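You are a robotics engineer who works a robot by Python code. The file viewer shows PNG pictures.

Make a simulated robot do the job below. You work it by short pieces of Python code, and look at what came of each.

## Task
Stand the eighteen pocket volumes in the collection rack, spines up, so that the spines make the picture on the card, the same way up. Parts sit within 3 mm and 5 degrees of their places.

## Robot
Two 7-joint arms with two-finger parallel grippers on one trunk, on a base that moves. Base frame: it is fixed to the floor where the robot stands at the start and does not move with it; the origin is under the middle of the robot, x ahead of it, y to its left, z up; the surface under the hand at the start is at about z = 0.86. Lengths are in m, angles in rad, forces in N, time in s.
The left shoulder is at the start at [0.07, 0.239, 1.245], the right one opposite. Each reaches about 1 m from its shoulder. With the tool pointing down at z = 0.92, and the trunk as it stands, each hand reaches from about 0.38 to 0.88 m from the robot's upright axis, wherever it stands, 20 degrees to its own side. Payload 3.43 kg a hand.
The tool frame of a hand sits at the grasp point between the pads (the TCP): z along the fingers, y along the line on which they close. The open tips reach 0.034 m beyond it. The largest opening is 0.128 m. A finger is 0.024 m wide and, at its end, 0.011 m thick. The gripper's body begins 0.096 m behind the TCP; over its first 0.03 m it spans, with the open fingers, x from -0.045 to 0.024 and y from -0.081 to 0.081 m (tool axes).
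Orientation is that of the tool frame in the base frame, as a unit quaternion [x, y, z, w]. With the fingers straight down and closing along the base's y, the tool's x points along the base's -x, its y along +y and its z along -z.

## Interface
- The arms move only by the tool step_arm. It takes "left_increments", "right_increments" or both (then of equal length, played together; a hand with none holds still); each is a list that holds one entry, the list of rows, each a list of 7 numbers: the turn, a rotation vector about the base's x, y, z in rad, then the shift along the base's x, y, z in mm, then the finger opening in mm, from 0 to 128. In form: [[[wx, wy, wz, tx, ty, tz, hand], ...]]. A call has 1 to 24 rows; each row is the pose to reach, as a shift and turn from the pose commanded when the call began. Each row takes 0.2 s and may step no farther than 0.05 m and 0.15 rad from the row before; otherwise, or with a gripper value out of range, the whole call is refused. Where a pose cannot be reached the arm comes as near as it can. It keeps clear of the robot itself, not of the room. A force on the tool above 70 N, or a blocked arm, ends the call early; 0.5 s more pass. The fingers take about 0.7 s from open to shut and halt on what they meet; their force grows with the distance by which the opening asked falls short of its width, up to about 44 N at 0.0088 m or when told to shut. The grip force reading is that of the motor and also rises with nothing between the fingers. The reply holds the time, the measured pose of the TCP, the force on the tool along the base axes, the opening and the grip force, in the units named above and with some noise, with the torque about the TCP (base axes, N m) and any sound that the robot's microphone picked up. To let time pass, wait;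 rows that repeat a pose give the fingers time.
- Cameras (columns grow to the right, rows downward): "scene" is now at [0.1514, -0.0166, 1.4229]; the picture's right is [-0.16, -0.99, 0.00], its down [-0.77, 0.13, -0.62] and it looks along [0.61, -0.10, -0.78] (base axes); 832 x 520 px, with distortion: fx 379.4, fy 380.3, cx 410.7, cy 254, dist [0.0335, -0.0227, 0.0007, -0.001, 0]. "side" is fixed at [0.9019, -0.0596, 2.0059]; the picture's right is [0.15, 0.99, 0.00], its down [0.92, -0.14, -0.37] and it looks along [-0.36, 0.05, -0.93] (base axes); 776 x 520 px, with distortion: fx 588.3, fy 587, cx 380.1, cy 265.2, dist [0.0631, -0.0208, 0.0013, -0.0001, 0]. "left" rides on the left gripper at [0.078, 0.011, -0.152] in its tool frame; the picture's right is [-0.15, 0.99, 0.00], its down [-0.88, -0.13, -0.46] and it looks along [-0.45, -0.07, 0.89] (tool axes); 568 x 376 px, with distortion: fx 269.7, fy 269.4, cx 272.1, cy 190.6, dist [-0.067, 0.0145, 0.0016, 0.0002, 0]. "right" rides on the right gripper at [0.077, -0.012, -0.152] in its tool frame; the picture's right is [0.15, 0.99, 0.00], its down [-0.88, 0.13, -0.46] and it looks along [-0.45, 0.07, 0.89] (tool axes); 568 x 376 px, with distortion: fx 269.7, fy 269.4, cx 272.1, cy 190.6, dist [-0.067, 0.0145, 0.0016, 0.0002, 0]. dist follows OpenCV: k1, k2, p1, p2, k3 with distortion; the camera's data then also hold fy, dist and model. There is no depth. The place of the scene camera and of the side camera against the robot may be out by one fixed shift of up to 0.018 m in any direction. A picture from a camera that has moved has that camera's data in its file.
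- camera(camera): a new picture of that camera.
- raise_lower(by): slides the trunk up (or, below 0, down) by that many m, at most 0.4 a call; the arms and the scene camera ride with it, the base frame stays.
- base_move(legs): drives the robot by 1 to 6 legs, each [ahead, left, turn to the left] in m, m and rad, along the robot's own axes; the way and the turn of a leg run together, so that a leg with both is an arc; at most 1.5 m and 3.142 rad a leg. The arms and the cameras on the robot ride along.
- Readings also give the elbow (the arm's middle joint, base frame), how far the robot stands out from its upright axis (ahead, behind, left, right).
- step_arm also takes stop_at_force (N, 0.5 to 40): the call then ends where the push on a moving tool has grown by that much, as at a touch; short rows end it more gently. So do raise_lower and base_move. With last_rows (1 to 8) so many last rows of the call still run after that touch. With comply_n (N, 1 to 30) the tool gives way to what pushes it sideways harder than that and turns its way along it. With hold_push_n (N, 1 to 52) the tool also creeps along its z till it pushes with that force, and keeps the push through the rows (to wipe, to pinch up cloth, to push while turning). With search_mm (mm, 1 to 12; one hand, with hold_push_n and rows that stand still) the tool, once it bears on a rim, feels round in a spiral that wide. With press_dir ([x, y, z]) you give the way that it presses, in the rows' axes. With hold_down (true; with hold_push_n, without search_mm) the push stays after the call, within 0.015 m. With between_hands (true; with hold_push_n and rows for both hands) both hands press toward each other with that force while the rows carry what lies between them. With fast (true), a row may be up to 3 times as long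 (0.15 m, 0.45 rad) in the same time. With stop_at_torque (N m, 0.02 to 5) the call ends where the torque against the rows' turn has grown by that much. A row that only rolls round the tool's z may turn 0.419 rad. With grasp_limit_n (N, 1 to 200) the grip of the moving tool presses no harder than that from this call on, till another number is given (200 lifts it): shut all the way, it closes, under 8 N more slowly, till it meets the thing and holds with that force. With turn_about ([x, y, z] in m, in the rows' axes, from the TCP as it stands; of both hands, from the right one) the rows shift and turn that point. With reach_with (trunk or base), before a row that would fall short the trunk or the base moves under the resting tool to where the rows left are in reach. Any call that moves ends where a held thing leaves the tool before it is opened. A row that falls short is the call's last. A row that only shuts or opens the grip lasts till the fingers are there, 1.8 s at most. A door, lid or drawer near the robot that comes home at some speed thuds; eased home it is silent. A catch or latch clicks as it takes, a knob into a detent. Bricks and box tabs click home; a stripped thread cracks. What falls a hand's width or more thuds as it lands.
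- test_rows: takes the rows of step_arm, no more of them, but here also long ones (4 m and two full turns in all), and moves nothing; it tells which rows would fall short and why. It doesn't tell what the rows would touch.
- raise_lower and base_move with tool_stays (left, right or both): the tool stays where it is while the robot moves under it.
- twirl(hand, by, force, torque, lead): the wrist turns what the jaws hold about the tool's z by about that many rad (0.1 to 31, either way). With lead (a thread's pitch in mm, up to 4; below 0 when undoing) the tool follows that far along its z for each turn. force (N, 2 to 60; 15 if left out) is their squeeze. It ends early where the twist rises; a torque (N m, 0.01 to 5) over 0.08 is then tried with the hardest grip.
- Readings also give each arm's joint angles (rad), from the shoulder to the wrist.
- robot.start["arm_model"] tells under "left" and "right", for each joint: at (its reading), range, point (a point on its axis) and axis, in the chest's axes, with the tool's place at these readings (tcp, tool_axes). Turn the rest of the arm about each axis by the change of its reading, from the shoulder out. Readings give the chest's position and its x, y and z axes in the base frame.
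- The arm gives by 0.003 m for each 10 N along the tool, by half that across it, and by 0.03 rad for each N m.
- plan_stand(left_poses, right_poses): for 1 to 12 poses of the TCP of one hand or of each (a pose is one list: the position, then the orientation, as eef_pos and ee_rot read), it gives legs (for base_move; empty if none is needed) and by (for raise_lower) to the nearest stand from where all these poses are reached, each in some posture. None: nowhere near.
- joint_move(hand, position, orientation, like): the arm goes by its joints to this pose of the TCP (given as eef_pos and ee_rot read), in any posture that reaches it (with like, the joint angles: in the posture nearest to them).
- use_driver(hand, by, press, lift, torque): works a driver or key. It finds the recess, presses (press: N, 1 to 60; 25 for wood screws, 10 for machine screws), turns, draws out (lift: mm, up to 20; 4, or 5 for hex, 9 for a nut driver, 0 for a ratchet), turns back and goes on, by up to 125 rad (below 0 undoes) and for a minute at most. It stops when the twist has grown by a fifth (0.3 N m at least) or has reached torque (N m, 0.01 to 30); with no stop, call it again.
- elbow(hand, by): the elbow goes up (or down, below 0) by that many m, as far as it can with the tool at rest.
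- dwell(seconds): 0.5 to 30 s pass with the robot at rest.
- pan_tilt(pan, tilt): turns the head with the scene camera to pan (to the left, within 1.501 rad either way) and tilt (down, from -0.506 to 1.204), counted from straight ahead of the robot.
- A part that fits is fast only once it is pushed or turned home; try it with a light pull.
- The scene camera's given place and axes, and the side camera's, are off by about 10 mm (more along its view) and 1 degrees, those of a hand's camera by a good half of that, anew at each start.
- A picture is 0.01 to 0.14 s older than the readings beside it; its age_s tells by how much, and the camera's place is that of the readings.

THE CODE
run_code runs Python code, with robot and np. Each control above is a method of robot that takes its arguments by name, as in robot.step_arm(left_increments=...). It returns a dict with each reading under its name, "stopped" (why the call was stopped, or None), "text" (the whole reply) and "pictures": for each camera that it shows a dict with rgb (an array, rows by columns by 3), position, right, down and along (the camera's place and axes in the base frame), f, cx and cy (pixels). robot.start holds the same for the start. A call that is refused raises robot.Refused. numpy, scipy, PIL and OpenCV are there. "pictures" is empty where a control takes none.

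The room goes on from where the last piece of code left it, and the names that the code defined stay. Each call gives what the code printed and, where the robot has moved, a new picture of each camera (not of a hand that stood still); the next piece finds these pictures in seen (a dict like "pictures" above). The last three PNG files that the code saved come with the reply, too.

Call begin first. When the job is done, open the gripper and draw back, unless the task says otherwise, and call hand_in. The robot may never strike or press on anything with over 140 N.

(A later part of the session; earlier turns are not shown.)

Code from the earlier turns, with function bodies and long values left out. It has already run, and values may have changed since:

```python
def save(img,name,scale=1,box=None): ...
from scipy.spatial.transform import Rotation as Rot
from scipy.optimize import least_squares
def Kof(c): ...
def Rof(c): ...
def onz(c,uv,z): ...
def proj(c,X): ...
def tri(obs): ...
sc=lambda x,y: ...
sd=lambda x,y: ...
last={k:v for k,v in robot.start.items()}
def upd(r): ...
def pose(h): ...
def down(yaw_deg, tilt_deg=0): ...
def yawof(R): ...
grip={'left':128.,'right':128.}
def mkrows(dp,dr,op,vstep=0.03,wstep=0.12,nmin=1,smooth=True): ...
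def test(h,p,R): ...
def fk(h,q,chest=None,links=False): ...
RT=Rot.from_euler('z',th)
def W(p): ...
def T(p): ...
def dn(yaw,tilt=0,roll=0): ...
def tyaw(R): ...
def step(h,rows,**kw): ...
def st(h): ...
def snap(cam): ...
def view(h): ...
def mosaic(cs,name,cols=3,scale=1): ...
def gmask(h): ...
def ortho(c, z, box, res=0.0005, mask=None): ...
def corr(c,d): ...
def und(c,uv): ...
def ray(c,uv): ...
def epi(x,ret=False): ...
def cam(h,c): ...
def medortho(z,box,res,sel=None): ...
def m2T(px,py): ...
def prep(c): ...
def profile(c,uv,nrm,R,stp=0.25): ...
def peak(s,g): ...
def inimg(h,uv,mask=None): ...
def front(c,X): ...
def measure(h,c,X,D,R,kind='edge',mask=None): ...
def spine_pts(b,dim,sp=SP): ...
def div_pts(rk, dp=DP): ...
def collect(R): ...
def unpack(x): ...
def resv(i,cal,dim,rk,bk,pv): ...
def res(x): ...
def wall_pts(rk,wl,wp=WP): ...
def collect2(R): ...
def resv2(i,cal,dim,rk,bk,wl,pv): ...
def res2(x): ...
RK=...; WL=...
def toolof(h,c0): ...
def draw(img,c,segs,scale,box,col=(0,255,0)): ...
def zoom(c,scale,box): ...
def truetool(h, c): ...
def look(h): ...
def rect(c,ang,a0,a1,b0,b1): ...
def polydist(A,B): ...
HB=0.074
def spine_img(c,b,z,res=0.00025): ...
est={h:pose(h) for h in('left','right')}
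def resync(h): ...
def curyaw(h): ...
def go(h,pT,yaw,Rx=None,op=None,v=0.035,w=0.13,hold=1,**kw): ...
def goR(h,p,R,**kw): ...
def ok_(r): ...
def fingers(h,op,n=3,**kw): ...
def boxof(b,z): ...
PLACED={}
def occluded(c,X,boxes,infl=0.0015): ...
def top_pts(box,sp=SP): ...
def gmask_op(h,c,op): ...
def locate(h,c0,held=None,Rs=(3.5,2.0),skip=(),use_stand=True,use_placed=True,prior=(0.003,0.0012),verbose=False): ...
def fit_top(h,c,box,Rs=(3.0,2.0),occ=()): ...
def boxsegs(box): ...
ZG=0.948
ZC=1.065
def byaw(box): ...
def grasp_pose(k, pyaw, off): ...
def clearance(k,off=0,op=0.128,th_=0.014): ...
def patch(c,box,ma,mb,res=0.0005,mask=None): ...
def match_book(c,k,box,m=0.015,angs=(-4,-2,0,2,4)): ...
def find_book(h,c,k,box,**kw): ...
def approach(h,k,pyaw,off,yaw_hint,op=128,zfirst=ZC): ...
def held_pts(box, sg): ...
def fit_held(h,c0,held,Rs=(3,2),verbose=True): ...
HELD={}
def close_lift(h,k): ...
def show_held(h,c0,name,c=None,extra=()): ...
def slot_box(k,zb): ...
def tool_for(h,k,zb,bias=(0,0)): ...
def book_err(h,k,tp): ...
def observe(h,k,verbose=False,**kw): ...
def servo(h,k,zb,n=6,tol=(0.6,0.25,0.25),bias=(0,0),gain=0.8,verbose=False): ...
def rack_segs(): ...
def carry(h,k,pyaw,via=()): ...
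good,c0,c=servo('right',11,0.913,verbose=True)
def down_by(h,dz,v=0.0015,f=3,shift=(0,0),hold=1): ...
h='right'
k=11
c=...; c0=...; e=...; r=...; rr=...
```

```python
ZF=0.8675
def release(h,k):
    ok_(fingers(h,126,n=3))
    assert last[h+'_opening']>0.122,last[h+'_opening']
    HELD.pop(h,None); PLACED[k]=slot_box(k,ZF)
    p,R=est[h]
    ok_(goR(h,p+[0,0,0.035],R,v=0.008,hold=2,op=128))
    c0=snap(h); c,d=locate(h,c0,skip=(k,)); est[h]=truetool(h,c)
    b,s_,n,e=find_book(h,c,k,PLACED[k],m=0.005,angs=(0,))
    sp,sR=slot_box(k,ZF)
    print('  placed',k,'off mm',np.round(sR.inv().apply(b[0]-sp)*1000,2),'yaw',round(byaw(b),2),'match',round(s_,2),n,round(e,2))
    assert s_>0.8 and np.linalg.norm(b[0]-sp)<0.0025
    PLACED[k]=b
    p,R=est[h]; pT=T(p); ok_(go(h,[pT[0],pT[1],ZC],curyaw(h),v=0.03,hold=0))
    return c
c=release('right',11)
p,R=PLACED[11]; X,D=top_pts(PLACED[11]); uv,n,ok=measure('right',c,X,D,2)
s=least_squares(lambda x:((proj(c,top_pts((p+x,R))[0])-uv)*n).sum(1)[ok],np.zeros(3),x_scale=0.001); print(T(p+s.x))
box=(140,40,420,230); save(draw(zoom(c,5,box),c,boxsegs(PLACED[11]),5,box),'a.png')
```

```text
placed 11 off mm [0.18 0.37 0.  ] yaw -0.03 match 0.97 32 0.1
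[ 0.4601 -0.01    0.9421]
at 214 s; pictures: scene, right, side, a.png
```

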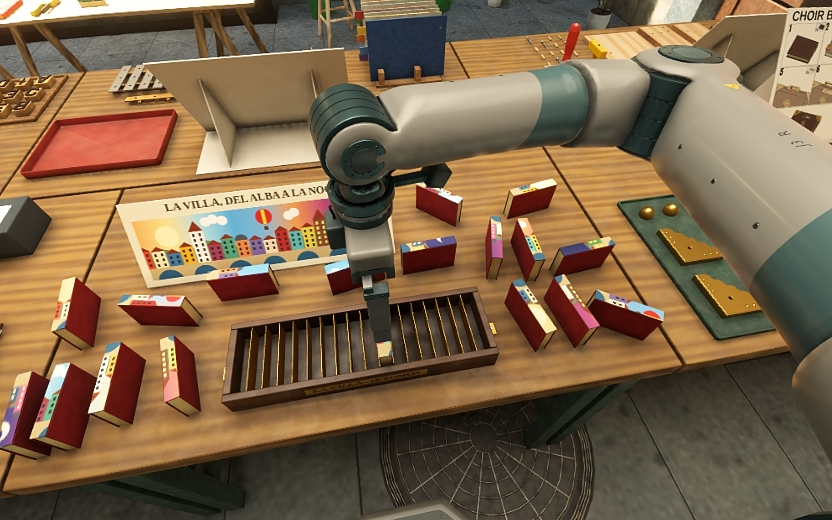

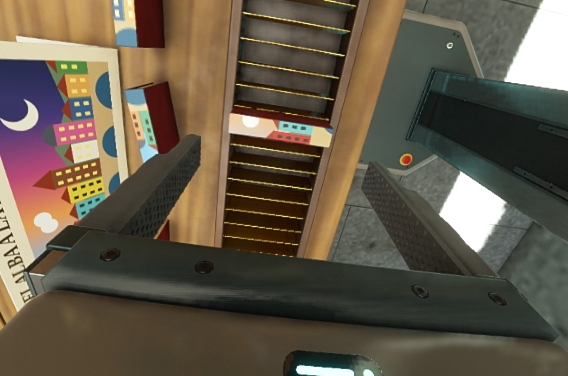

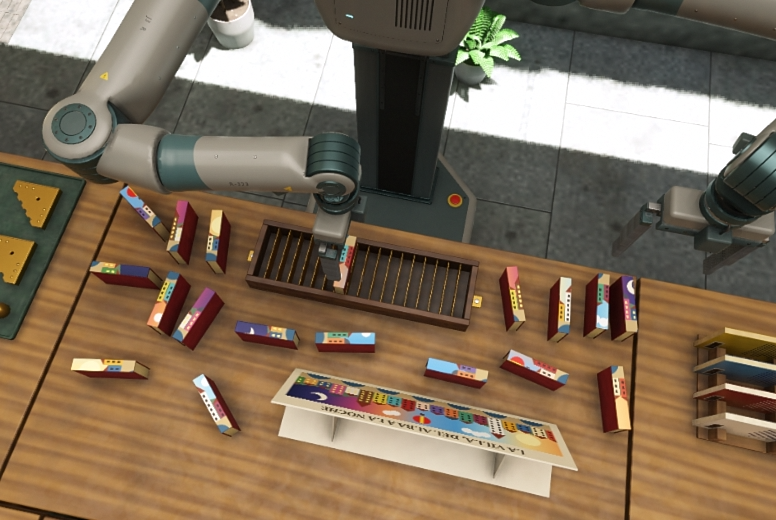

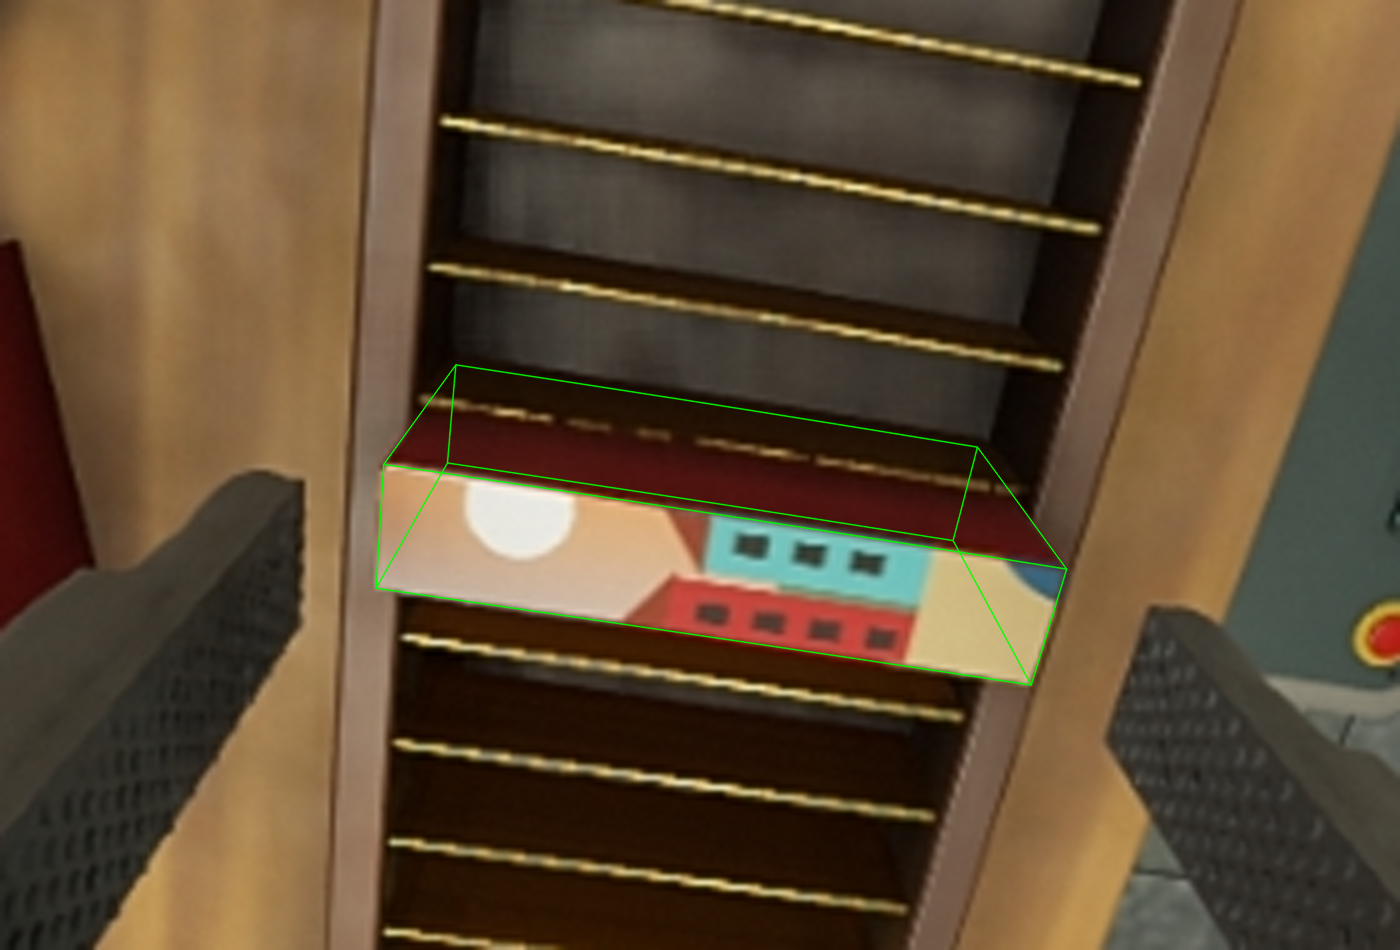

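```python
ZF=0.868
def rep(h,tag,e,rr): print('  '+tag,np.round(e,2),np.round(rr,2),last[h+'_ft_force'])
def insert(h,k,bias=(0,0)):
    ok_(goR(h,*tool_for(h,k,0.913,bias),v=0.006,hold=2,stop_at_force=4))
    for attempt in range(3):
        good,c0,c=servo(h,k,0.913,n=5,tol=(0.7,0.35,0.25),bias=bias)
        r=goR(h,*tool_for(h,k,0.9078,bias),v=0.0015,hold=2,stop_at_force=3)
        c0,c,e,rr=observe(h,k); rep(h,'rim',e,rr)
        if not r['stopped']:
            for it in range(3):
                if abs(e[1]-bias[1]*1000)<0.35 and abs(rr[2])<0.25: break
                p,R=tool_for(h,k,0.9078,bias); p0=est[h][0]
                r=goR(h,p0+(p-p0)*0.7,R,hold=2,stop_at_force=3); c0,c,e,rr=observe(h,k); rep(h,'rim',e,rr)
            r=down_by(h,e[2]/1000-0.898); c0,c,e,rr=observe(h,k); rep(h,'in',e,rr)
            if not r['stopped']: break
        p,R=est[h]; ok_(goR(h,p+[0,0,0.913-e[2]/1000],R,v=0.003,hold=2))
        hb,er,n=fit_held(h,snap(h),HELD[h],Rs=(2.5,2)); assert er<0.5; HELD[h]=hb
    else: raise RuntimeError('did not enter')
    r=goR(h,*tool_for(h,k,0.873,bias),v=0.0025,hold=1,stop_at_force=4); c0,c,e,rr=observe(h,k); rep(h,'low',e,rr)
    assert not r['stopped']
    r=goR(h,*tool_for(h,k,0.8645,bias),v=0.001,hold=1,stop_at_force=2.5); c0,c,e,rr=observe(h,k); rep(h,'floor',e,rr)
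    assert e[2]<869.8
def step(h,rows,**kw):
    rows=[list(map(float,x)) for x in rows]
    r=upd(robot.step_arm(**{h+'_increments':[rows]},**kw))
    if r['stopped']: print('  STOPPED',h,r['stopped'][:90])
    for line in r['text'].split('\n'):
        if any(w in line.lower() for w in('sound','heard','thud','click','short')): print('  NOTE',line)
    return r
def do(h,k,pyaw,off,hint,via=(),op=128):
    print('book',k)
    approach(h,k,pyaw,off,hint,op=op); close_lift(h,k); carry(h,k,pyaw,via); insert(h,k); return release(h,k)
c=do('right',12,90,-0.0015,88)
```

```text
book 12
  book 12 shift [-0. -0.  0.] -0.16 match 0.98 32 0.09 tool err [1.5 0.6 0.7] q [1.33, 0.895, -1.525, 1.731, 1.401, -1.457, -0.682]
  at depth: err in tool [-0.6 -0.4 -0.1] rot [ 0.07 -0.34 -0.08] 0.98 25 0.11
  at depth: err in tool [-0.3 -0.4 -0.1] rot [ 0.03  0.03 -0.04] 0.98 25 0.09
  grip 0.1097 13.1 [-0.5, -1.0, 2.9]
  held: top [-2.06  0.38 14.88] bottom [-1.81  0.2  88.87] rot [ 0.14  0.19 -0.15] n [16, 16, 16, 12, 14] res [0.13, 0.15, 0.05, 0.18, 0.04]
  lifted 0.1097 13.0 [-0.53, 0.09, -1.21]
  held: top [-2.07  0.42 14.86] bottom [-1.79  0.23 88.86] rot [ 0.15  0.22 -0.11] n [16, 16, 16, 12, 14] res [0.17, 0.14, 0.09, 0.13, 0.09]
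  in-hand change 0.03 mm
  locate [('ridge', 63), ('edge', 38), (('s', 7), 14), (('s', 17), 16)] 0.12 [-2.4 -0.7 -1.2 -0.3 -0.5 -0.6]
  high [  0.79   1.98 949.79] [ 0.5  -0.27  0.09] q [1.37, 0.398, -1.55, 2.112, 1.377, -1.604, 0.134]
  servo [ -0.16  -0.37 912.83] [-0.07 -0.06  0.12]
  servo [ -0.2   -0.25 912.88] [-0.05 -0.09  0.13]
  rim [  0.54  -0.03 907.65] [-0.12 -0.09 -0.36] [0.2, -0.2, -0.9]
  rim [  0.37   0.06 908.46] [-0.22  0.03  0.15] [-0.7, -0.5, -1.2]
  in [ -0.4    0.13 898.07] [-0.12 -0.11  0.12] [0.4, 1.0, -1.4]
  low [  0.16   0.3  872.49] [0.42 0.36 0.12] [-0.2, -0.1, -1.5]
  STOPPED right stopped in row 8 (right hand): the force on the tool changed by as much as was asked; the 
  floor [ -0.24   0.03 867.11] [ 0.24 -0.33  0.07] [0.3, 0.5, -0.4]
  placed 12 off mm [-0.8  -0.32  0.  ] yaw 0.2 match 0.97 32 0.13
at 246 s; pictures: scene, right, side
```

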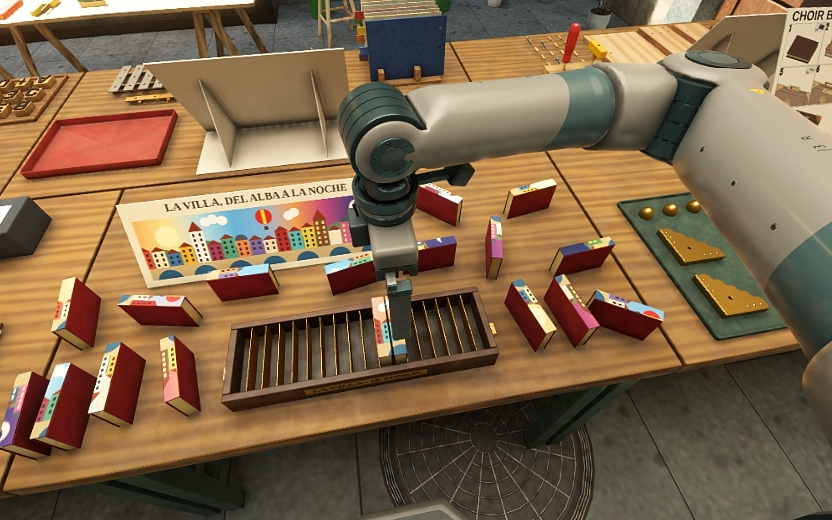

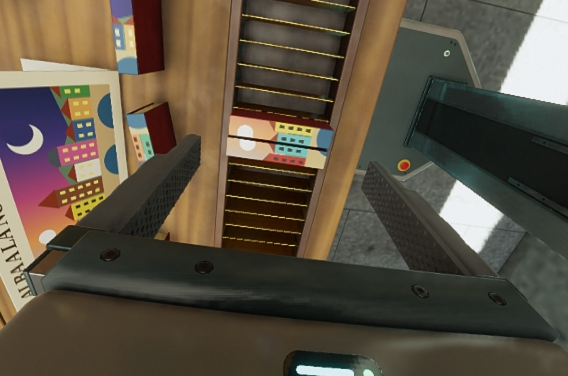

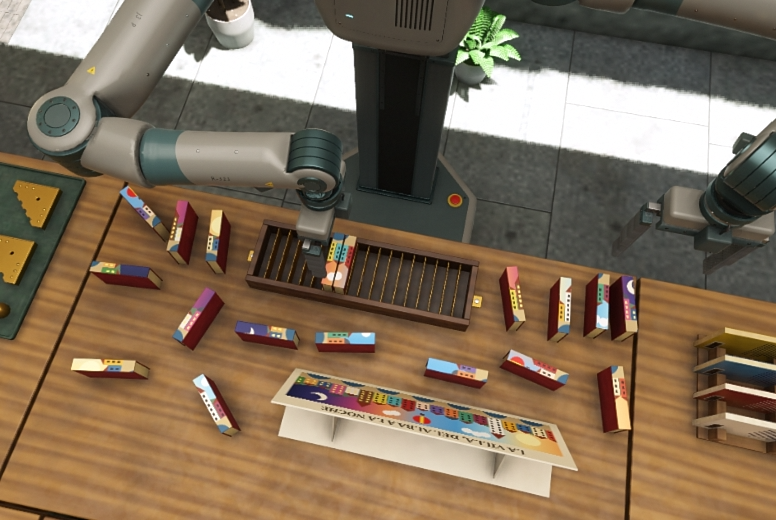

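```python
PARK={'left':([0.45,0.50,1.10],-20),'right':([0.45,-0.45,1.10],20)}
def park(h,yaw=None):
    p,y=PARK[h]; ok_(go(h,p,y if yaw is None else yaw,hold=0))
park('right'); resync('left')
def testpath(h,wps):
    p0,Rc=est[h]; y0=curyaw(h); rows=[]; pp=T(p0); yy=y0
    for p,y in wps:
        n=max(1,int(np.ceil(abs(y-yy)/40)))
        for i in range(1,n+1):
            q=pp+(np.array(p)-pp)*i/n; ya=yy+(y-yy)*i/n
            rows.append([0,0,np.radians(ya-y0),*((W(q)-p0)*1000),grip[h]])
        pp=np.array(p);yy=y
    return robot.test_rows(**{h+'_increments':[[list(map(float,x)) for x in rows]]})['text']
p,y=grasp_pose(13,-90,0); print(p,y)
print(testpath('left',[([p[0],p[1],ZC],y+360),([p[0],p[1],ZG],y+360)]))
print(testpath('left',[([p[0],p[1],ZC],y+360+6),([p[0],p[1],ZG],y+360+6)]))
print(testpath('left',[([p[0],p[1],ZC],-75),([0.46,-0.057,ZC],-270),([0.46,-0.057,0.95],-270)]))
print(testpath('left',[([p[0],p[1],ZC],-75),([0.46,-0.127,ZC],-270),([0.46,-0.127,0.95],-270)]))
print(testpath('left',[([p[0],p[1],ZC],-75),([0.46,-0.127,ZC],-90),([0.46,-0.127,0.95],-90)]))
```

```text
[0.4538 0.3216 0.9342] -254.53333417438242
every row is in reach
every row is in reach
every row is in reach
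every row is in reach
every row is in reach
at 250 s; pictures: scene, right, side
```

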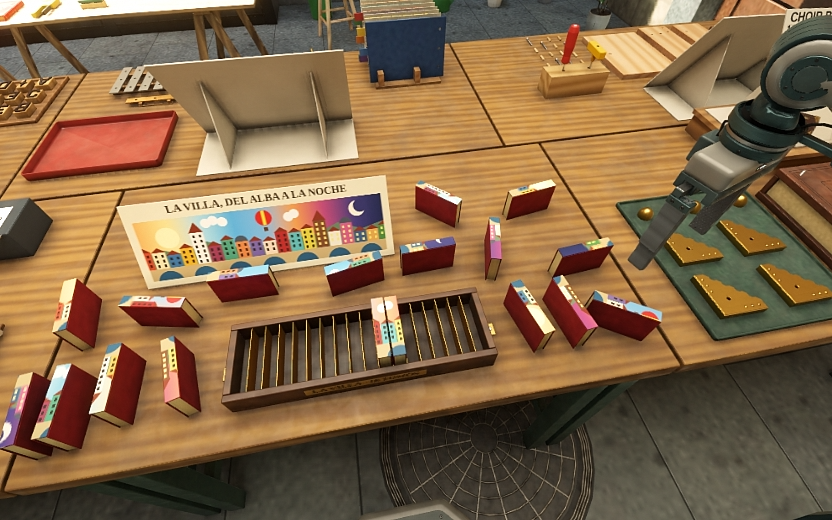

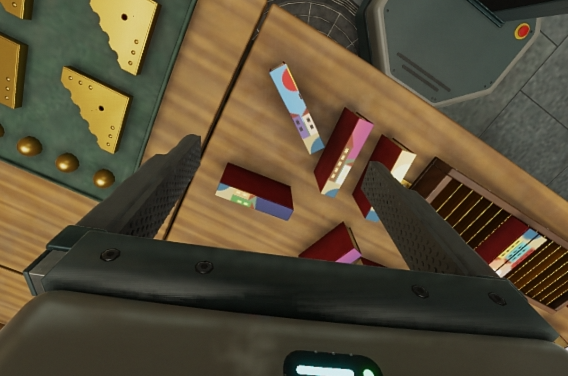

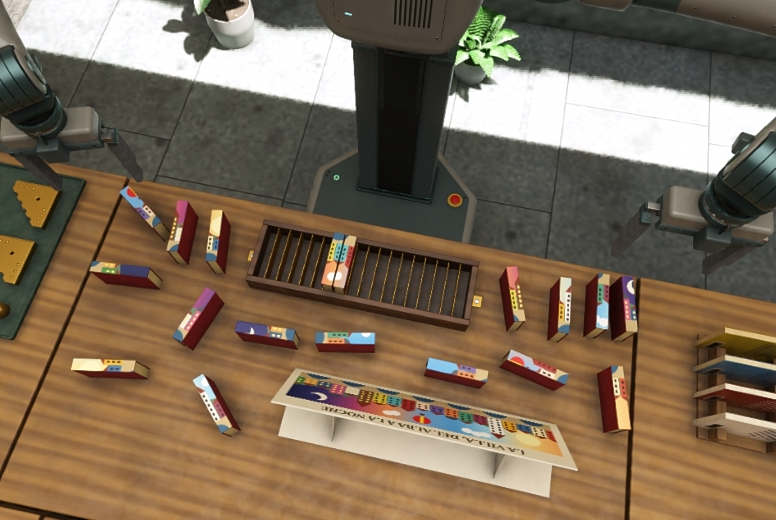

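```python
h='left';k=13
approach(h,k,-90,-0.0015,105); c0=close_lift(h,k); show_held(h,c0,'a.png'); carry(h,k,-90)
ok_(goR(h,*tool_for(h,k,0.945),v=0.006,hold=2))
good,c0,c=servo(h,k,0.945,n=3,tol=(0.7,0.5,0.3),verbose=True)
show_held(h,c0,'b.png',c,rack_segs()+[s for b in PLACED.values() for s in boxsegs(b)[:4]])
```

```text
book 13 shift [-0. -0.  0.] 0.09 match 0.98 31 0.2 tool err [0.4 1.  1.2] q [1.391, 1.117, -1.707, 2.229, 1.321, -1.388, 2.979]
  at depth: err in tool [-0.1 -0.9  0.7] rot [0.15 0.3  0.2 ] 0.96 26 0.27
  grip 0.1098 13.0 [0.4, 0.7, -0.8]
  held: top [ 1.28  0.48 14.14] bottom [ 1.05  0.24 88.14] rot [ 0.18 -0.18  0.22] n [16, 15, 16, 12, 14] res [0.15, 0.49, 0.11, 0.25, 0.16]
  lifted 0.1098 13.3 [-0.13, 0.22, -1.09]
  held: top [ 1.22  0.53 14.17] bottom [ 1.17  0.27 88.17] rot [ 0.2  -0.04  0.29] n [16, 15, 10, 12, 14] res [0.13, 0.4, 0.32, 0.22, 0.16]
  in-hand change 0.13 mm
  locate [('ridge', 28), ('edge', 22), (('s', 7), 19), (('s', 17), 12), (('p', 11), 32), (('p', 12), 32)] 0.19 [-2.4  1.8 -1.1 -1.6 -0.  -0.5]
  high [ -0.78  -0.06 948.68] [ 0.52 -0.09  0.21] q [1.536, 0.154, -1.724, 1.946, 1.475, -1.447, 0.239]
  locate [('ridge', 28), ('edge', 22), (('s', 7), 19), (('s', 17), 12), (('p', 11), 32), (('p', 12), 32)] 0.19 [-0.5  2.9  0.3 -1.  -0.5 -0.5]
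  servo [ -0.61  -0.33 945.28] [0.06 0.1  0.23]
at 271 s; pictures: scene, left, side, a.png, b.png
```

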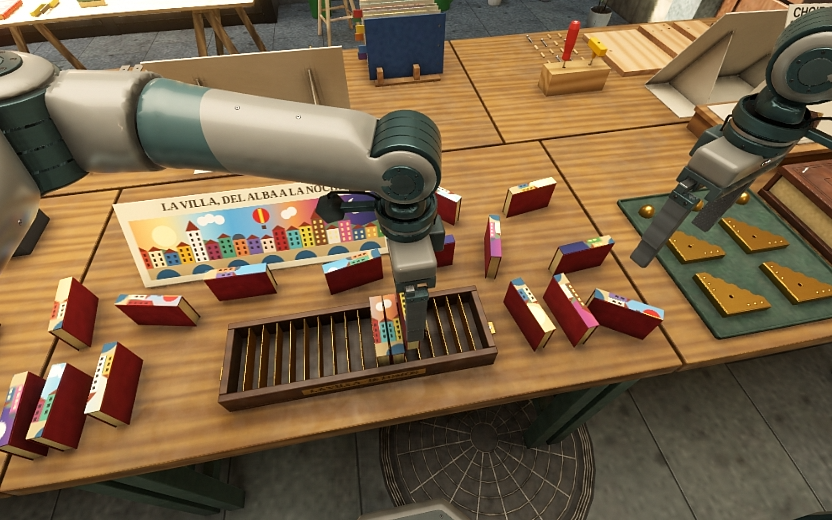

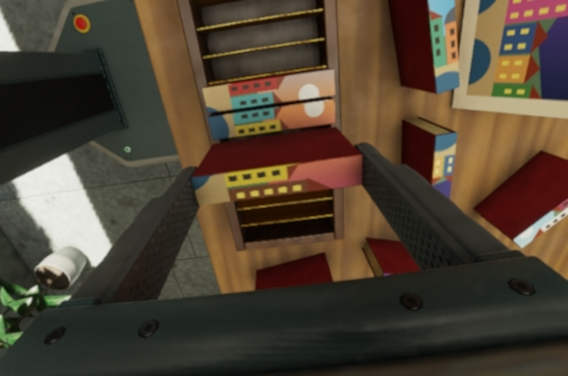

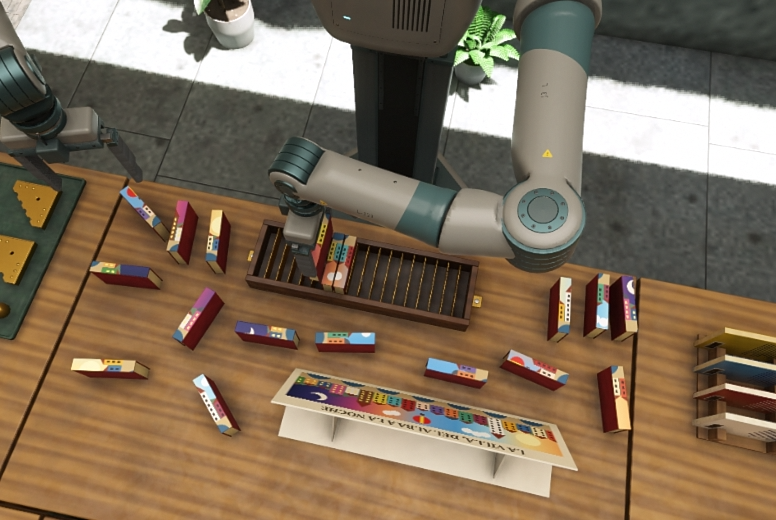

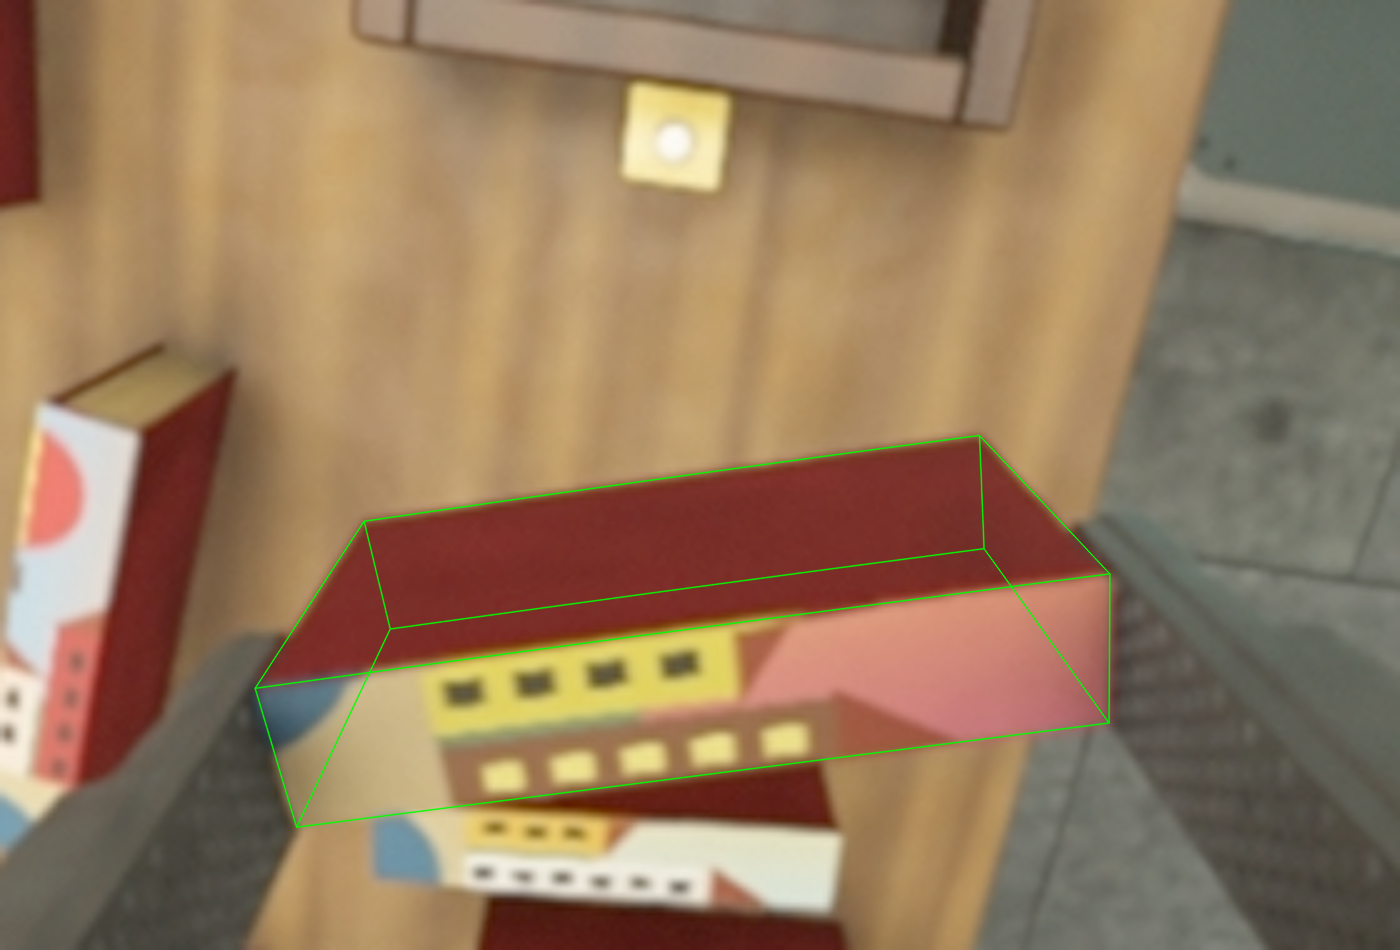

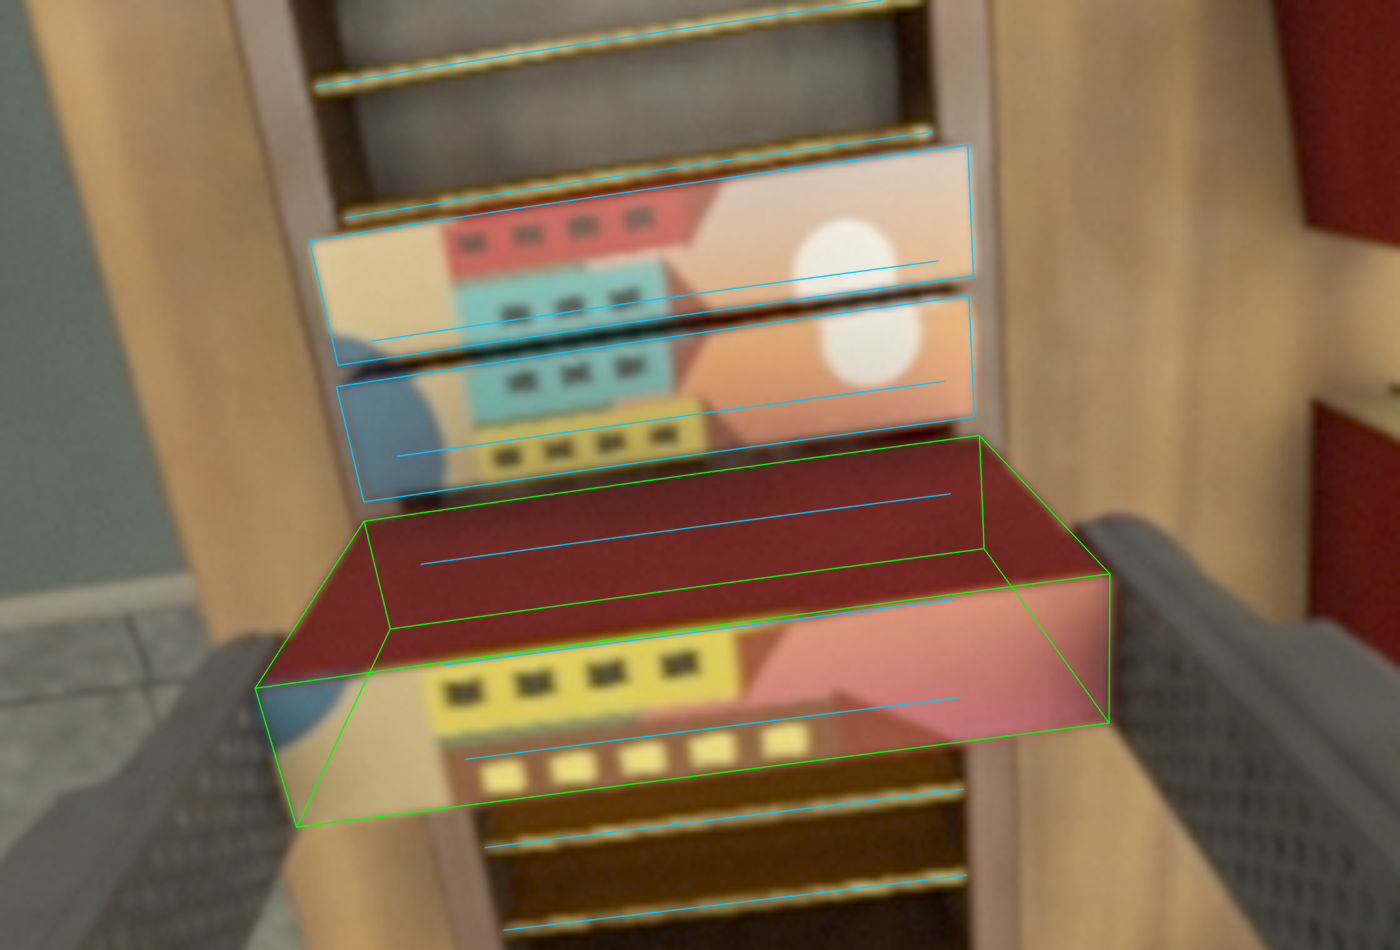

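```python
LB=(0,-0.00015)
insert(h,k,LB); c=release(h,k)
```

```text
servo [  0.68   0.43 913.3 ] [-0.16  0.14 -0.18]
  servo [  0.19  -0.79 912.94] [-0.14  0.27 -0.18]
  servo [ -0.15  -0.54 912.56] [-0.15 -0.13 -0.16]
  servo [  0.58   0.07 913.26] [ 0.29 -0.17  0.21]
  rim [  0.07   0.38 908.26] [-0.23 -0.05  0.19] [0.0, 0.3, -1.5]
  rim [ -0.27  -0.02 907.84] [-0.09  0.04 -0.33] [0.0, -0.1, -1.2]
  rim [ -0.06   0.41 907.5 ] [0.38 0.06 0.12] [-0.3, 0.2, -1.3]
  rim [ -0.96  -0.31 907.24] [-0.1   0.27  0.05] [1.3, -0.7, -2.0]
  in [ -1.02  -0.99 898.02] [-0.1   0.36  0.05] [-0.6, 0.3, -1.6]
  low [  0.78   0.15 873.04] [-0.29 -0.18  0.05] [-0.7, -0.8, 0.2]
  STOPPED left stopped in row 9 (left hand): the force on the tool changed by as much as was asked; the c
  floor [  0.04  -0.04 867.72] [ 0.22 -0.13  0.06] [0.1, -0.4, -0.9]
  placed 13 off mm [-0.07  0.28  0.  ] yaw 0.03 match 0.96 32 0.11
at 291 s; pictures: scene, left, side
```

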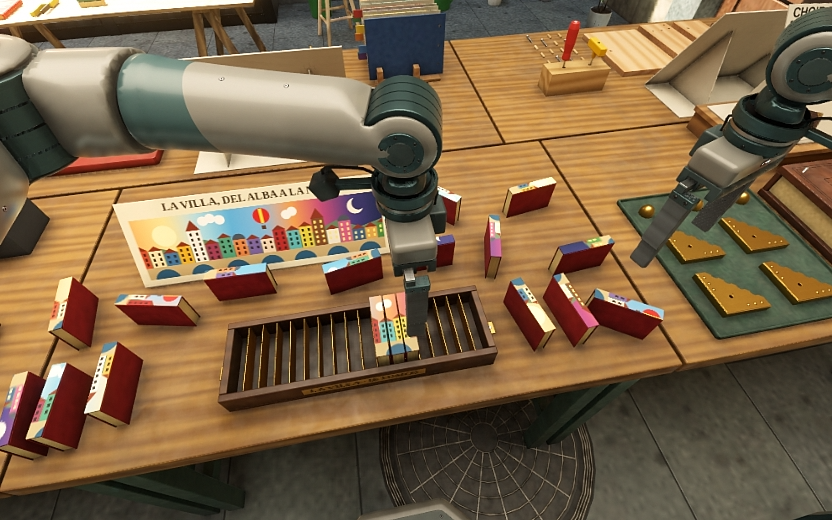

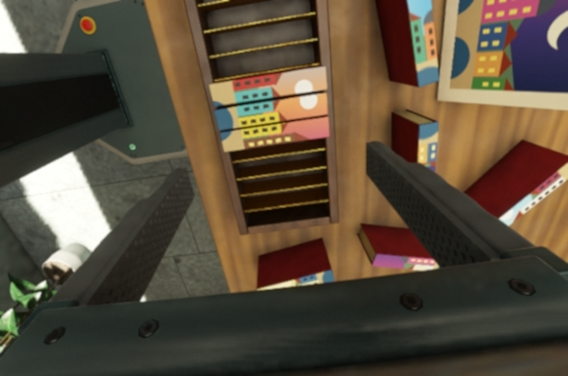

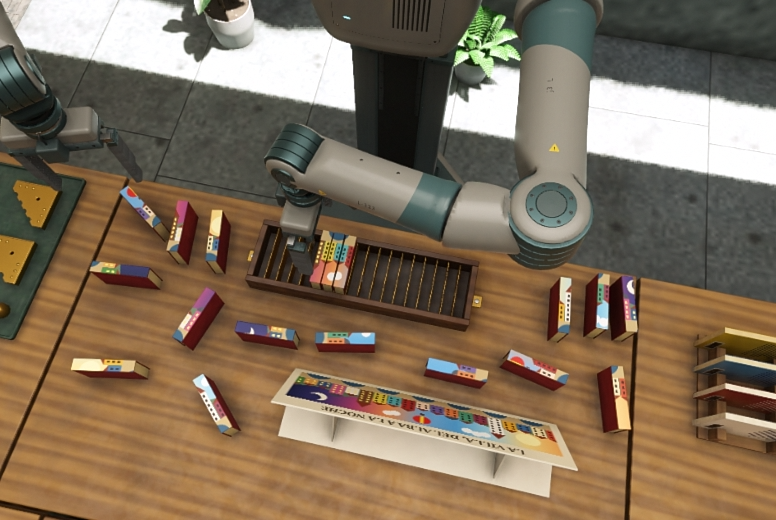

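```python
def do(h,k,pyaw,off,hint,via=(),op=128):
    print('book',k)
    approach(h,k,pyaw,off,hint,op=op); close_lift(h,k); carry(h,k,pyaw,via); insert(h,k,LB if h=='left' else (0,0)); return release(h,k)
c=do('left',10,-90,0.0015,-192)
park('left')
```

```text
book 10
  book 10 shift [0.1 0.1 0. ] -0.14 match 0.98 32 0.19 tool err [-0.6  1.9 -0.3] q [1.492, 1.004, -1.765, 1.756, 1.484, -1.326, -2.587]
  at depth: err in tool [ 0.1 -1.  -0.1] rot [ 0.21 -0.02 -0.08] 0.96 28 0.12
  at depth: err in tool [ 0.  -0.2 -0.3] rot [-0.26  0.14  0.43] 0.96 28 0.24
  grip 0.1097 13.2 [-0.6, 0.6, -0.5]
  held: top [-2.37  0.54 15.3 ] bottom [-2.64  0.76 89.3 ] rot [-0.17 -0.21  0.4 ] n [16, 15, 16, 10, 14] res [0.26, 0.32, 0.07, 0.12, 0.15]
  lifted 0.1097 13.3 [-0.14, -0.29, -0.83]
  held: top [-2.51  0.58 15.56] bottom [-2.46  0.75 89.56] rot [-0.13  0.05  0.37] n [16, 15, 14, 12, 14] res [0.23, 0.28, 0.08, 0.13, 0.14]
  in-hand change 0.32 mm
  locate [('ridge', 57), ('edge', 41), (('s', 7), 29), (('p', 13), 20)] 0.15 [-1.4 -0.9  1.  -0.5 -0.1 -1.7]
  high [  1.68   0.86 951.06] [ 0.28  0.08 -0.33] q [1.539, 0.339, -1.716, 2.079, 1.471, -1.457, 0.18]
  servo [ -0.59  -0.4  912.51] [-0.   -0.14  0.02]
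  rim [ -0.19  -0.86 907.9 ] [ 0.03 -0.12  0.03] [0.8, -0.7, -0.5]
  rim [  0.27   0.29 907.73] [ 0.02 -0.07  0.01] [-0.2, -0.7, -1.1]
  rim [ -0.6   -0.4  907.58] [ 0.04 -0.02  0.01] [-0.2, 1.2, -1.1]
  in [ -0.34   0.13 898.46] [-0.05  0.31 -0.09] [-0.5, -1.5, -1.0]
  low [ -0.79  -0.67 872.44] [-0.01 -0.13 -0.11] [-0.3, -0.5, -2.2]
  STOPPED left stopped in row 10 (left hand): the force on the tool changed by as much as was asked; the 
  floor [ -0.38   0.16 867.29] [-0.07 -0.01 -0.15] [-0.5, -1.1, 0.0]
  placed 10 off mm [-0.53  0.75  0.  ] yaw -0.05 match 0.97 32 0.23
at 331 s; pictures: scene, left, side
```

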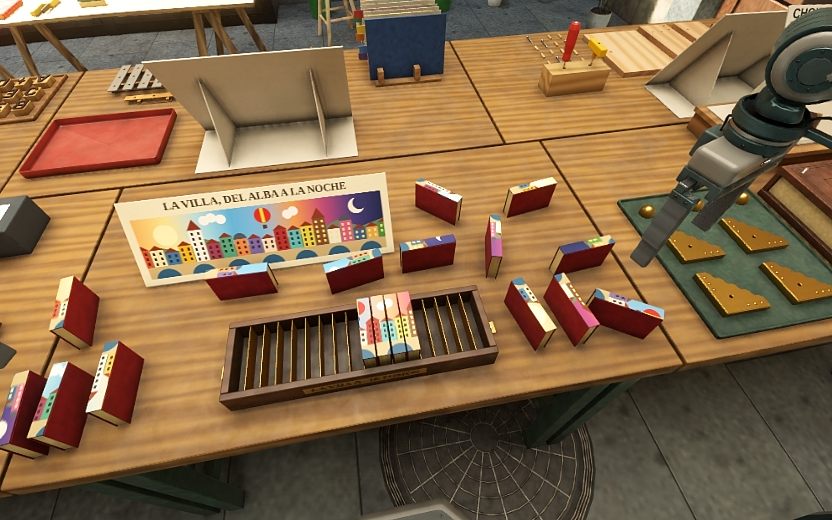

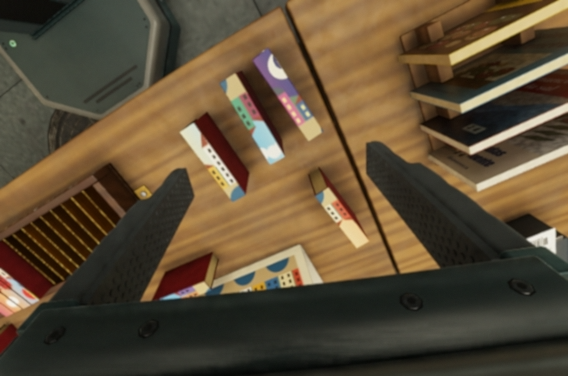

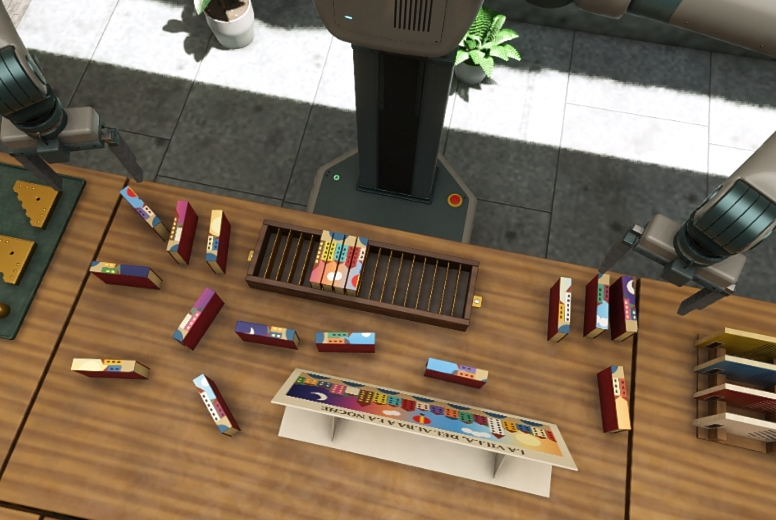

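```python
resync('right')
c=do('right',14,90,-0.0015,-82)
```

```text
book 14
  book 14 shift [ 0.1 -0.1  0. ] -0.06 match 0.98 32 0.21 tool err [-0.5  1.9  0.7] q [1.201, 1.164, -1.471, 2.206, 1.309, -1.468, 2.487]
  at depth: err in tool [ 0.4  0.5 -0. ] rot [ 0.3  -0.06 -0.03] 0.97 22 0.2
  grip 0.1098 13.3 [0.5, -0.9, -0.5]
  held: top [-1.5   0.62 13.53] bottom [-1.56  0.22 87.52] rot [ 0.31 -0.04  0.05] n [16, 14, 16, 12, 14] res [0.19, 0.25, 0.05, 0.08, 0.1]
  lifted 0.1098 13.6 [-0.28, -0.48, -0.26]
  held: top [-1.49  0.51 13.58] bottom [-1.44  0.16 87.58] rot [ 0.27  0.04 -0.04] n [16, 16, 16, 12, 14] res [0.12, 0.19, 0.05, 0.12, 0.06]
  in-hand change 0.15 mm
  locate [('ridge', 35), ('edge', 26), (('s', 7), 4), (('s', 17), 27), (('p', 11), 32), (('p', 10), 32)] 0.13 [ 0.4 -0.8 -2.6  0.1 -1.7  0.3]
  high [  1.01  -0.32 948.83] [ 0.09 -0.01 -0.06] q [1.395, 0.511, -1.578, 2.162, 1.393, -1.576, 0.079]
  servo [  0.28   0.05 913.11] [ 0.05 -0.12  0.42]
  servo [  0.01   0.24 912.9 ] [-0.02 -0.07 -0.12]
  rim [ -0.37  -0.37 908.36] [-0.04 -0.1  -0.13] [-0.2, -0.4, 0.0]
  rim [  0.5   -0.37 907.25] [ 0.02 -0.1  -0.11] [-0.3, -0.1, -1.0]
  rim [  0.06  -0.21 908.22] [-0.07 -0.01  0.4 ] [0.1, -0.2, -1.8]
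  rim [ -0.07  -0.11 907.31] [-0.14  0.11 -0.09] [-0.8, -0.2, -0.9]
  in [  0.63   0.59 898.38] [-0.18  0.18 -0.13] [0.2, 0.8, -0.6]
  low [ -0.98  -0.52 872.94] [-0.19  0.07 -0.14] [0.1, 0.2, -0.8]
  STOPPED right stopped in row 10 (right hand): the force on the tool changed by as much as was asked; the
  floor [  0.07   0.03 867.44] [ 0.15 -0.14 -0.16] [0.5, -0.9, -1.0]
  placed 14 off mm [-0.77 -0.3   0.  ] yaw 0.03 match 0.98 32 0.14
at 368 s; pictures: scene, right, side
```

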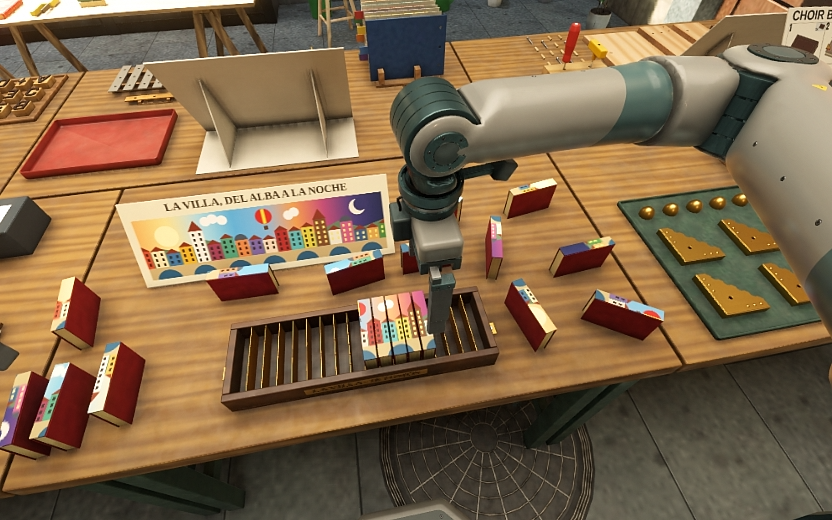

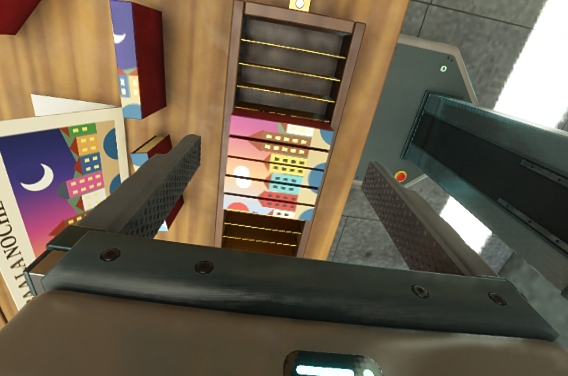

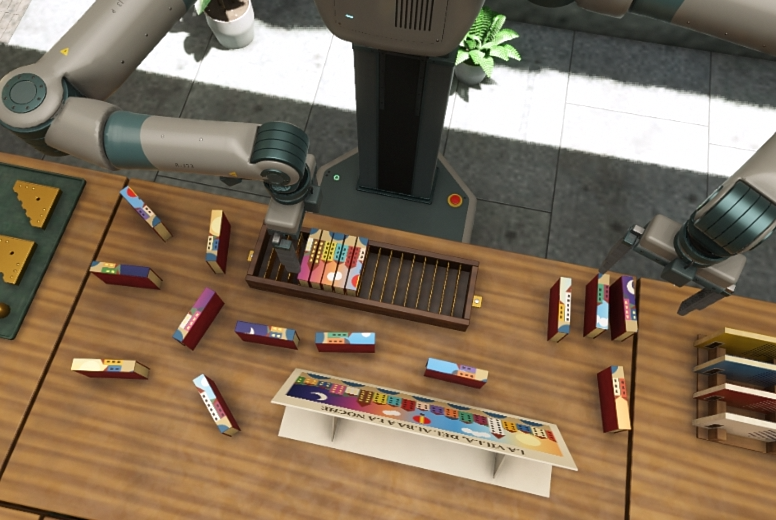

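```python
c=do('right',15,90,-0.0015,-106)
c=do('right',9,90,0.0015,-34)
park('right')
```

```text
book 15
  book 15 shift [ 0.1 -0.1  0. ] -0.16 match 0.98 32 0.16 tool err [0.4 0.8 2. ] q [1.241, 0.75, -1.382, 1.695, 1.323, -1.562, 2.766]
  at depth: err in tool [ 0.1  0.4 -0.7] rot [-0.07  0.04 -0.12] 0.97 25 0.16
  grip 0.1094 13.5 [1.2, -0.6, -0.5]
  held: top [-1.54  0.73 13.02] bottom [-1.91  0.14 87.02] rot [ 0.46 -0.29 -0.05] n [16, 16, 16, 12, 14] res [0.07, 0.25, 0.07, 0.08, 0.07]
  lifted 0.1094 12.9 [-0.49, 0.03, -1.05]
  held: top [-1.51  0.63 12.93] bottom [-1.73  0.11 86.93] rot [ 0.4  -0.17 -0.07] n [16, 16, 16, 12, 14] res [0.12, 0.08, 0.05, 0.05, 0.11]
  in-hand change 0.21 mm
  locate [('ridge', 21), ('edge', 14), (('s', 17), 32), (('p', 11), 32), (('p', 12), 32), (('p', 13), 12), (('p', 10), 20)] 0.16 [ 2.   0.5 -2.8  0.4 -0.   0.5]
  high [  0.07  -0.35 948.73] [-0.45  0.21 -0.01] q [1.374, 0.564, -1.564, 2.18, 1.388, -1.595, 0.045]
  servo [  0.05  -1.13 914.03] [-0.06 -0.44  0.01]
  servo [ -0.4   -0.22 912.81] [-0.02  0.16  0.05]
  rim [  0.31  -0.05 908.26] [-0.04  0.16  0.01] [-0.6, 0.2, -0.5]
  in [  0.31  -0.26 897.11] [-0.09  0.15 -0.03] [0.3, 0.6, -1.0]
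  low [  0.22  -0.14 873.05] [ 0.25 -0.35 -0.02] [0.1, -0.4, -2.1]
  STOPPED right stopped in row 9 (right hand): the force on the tool changed by as much as was asked; the 
  floor [ -0.07   0.24 867.36] [ 0.03 -0.25 -0.04] [-0.4, -0.6, -1.4]
  placed 15 off mm [-0.77 -0.04  0.  ] yaw 0.22 match 0.97 32 0.15
book 9
  book 9 shift [0.  0.1 0. ] 0.14 match 0.98 32 0.18 tool err [-0.2 -0.6  1. ] q [1.161, 1.377, -1.461, 2.161, 1.344, -1.361, 1.4]
  at depth: err in tool [-0.   0.3 -0.4] rot [0.07 0.01 0.24] 0.97 24 0.16
  grip 0.1097 13.4 [0.0, 0.1, 0.4]
  held: top [ 0.95  0.49 14.07] bottom [ 0.79  0.39 88.07] rot [ 0.07 -0.13  0.3 ] n [16, 16, 16, 12, 14] res [0.15, 0.09, 0.08, 0.12, 0.09]
  lifted 0.1097 13.2 [-0.05, 0.21, -0.96]
  held: top [ 0.9   0.42 14.19] bottom [ 0.84  0.36 88.19] rot [ 0.04 -0.05  0.18] n [16, 15, 16, 12, 14] res [0.17, 0.21, 0.09, 0.13, 0.09]
  in-hand change 0.13 mm
  locate [('ridge', 28), ('edge', 18), (('s', 7), 29), (('p', 11), 32), (('p', 12), 32), (('p', 13), 31), (('p', 10), 32), (('p', 14), 12)] 0.18 [-0.2  0.2 -0.2  0.  -0.3 -0.9]
  high [  1.2    0.51 950.3 ] [ 0.19 -0.11 -0.11] q [1.395, 0.218, -1.574, 1.983, 1.393, -1.597, 0.187]
  servo [ -0.4    0.04 912.25] [-0.3  -0.04 -0.06]
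  rim [  0.36  -0.15 908.45] [ 0.08 -0.07 -0.09] [-0.4, 0.1, -0.6]
  in [  0.68   0.23 897.55] [ 0.01 -0.06 -0.15] [-0.2, -0.2, -0.8]
  low [  0.28   0.24 873.57] [0.09 0.   0.45] [0.4, 0.5, -2.5]
  STOPPED right stopped in row 10 (right hand): the force on the tool changed by as much as was asked; the
  floor [  0.03   0.02 867.49] [-0.02 -0.08 -0.14] [-0.5, 0.3, -0.2]
  placed 9 off mm [-0.45  0.07  0.  ] yaw -0.06 match 0.98 32 0.11
at 443 s; pictures: scene, right, side
```

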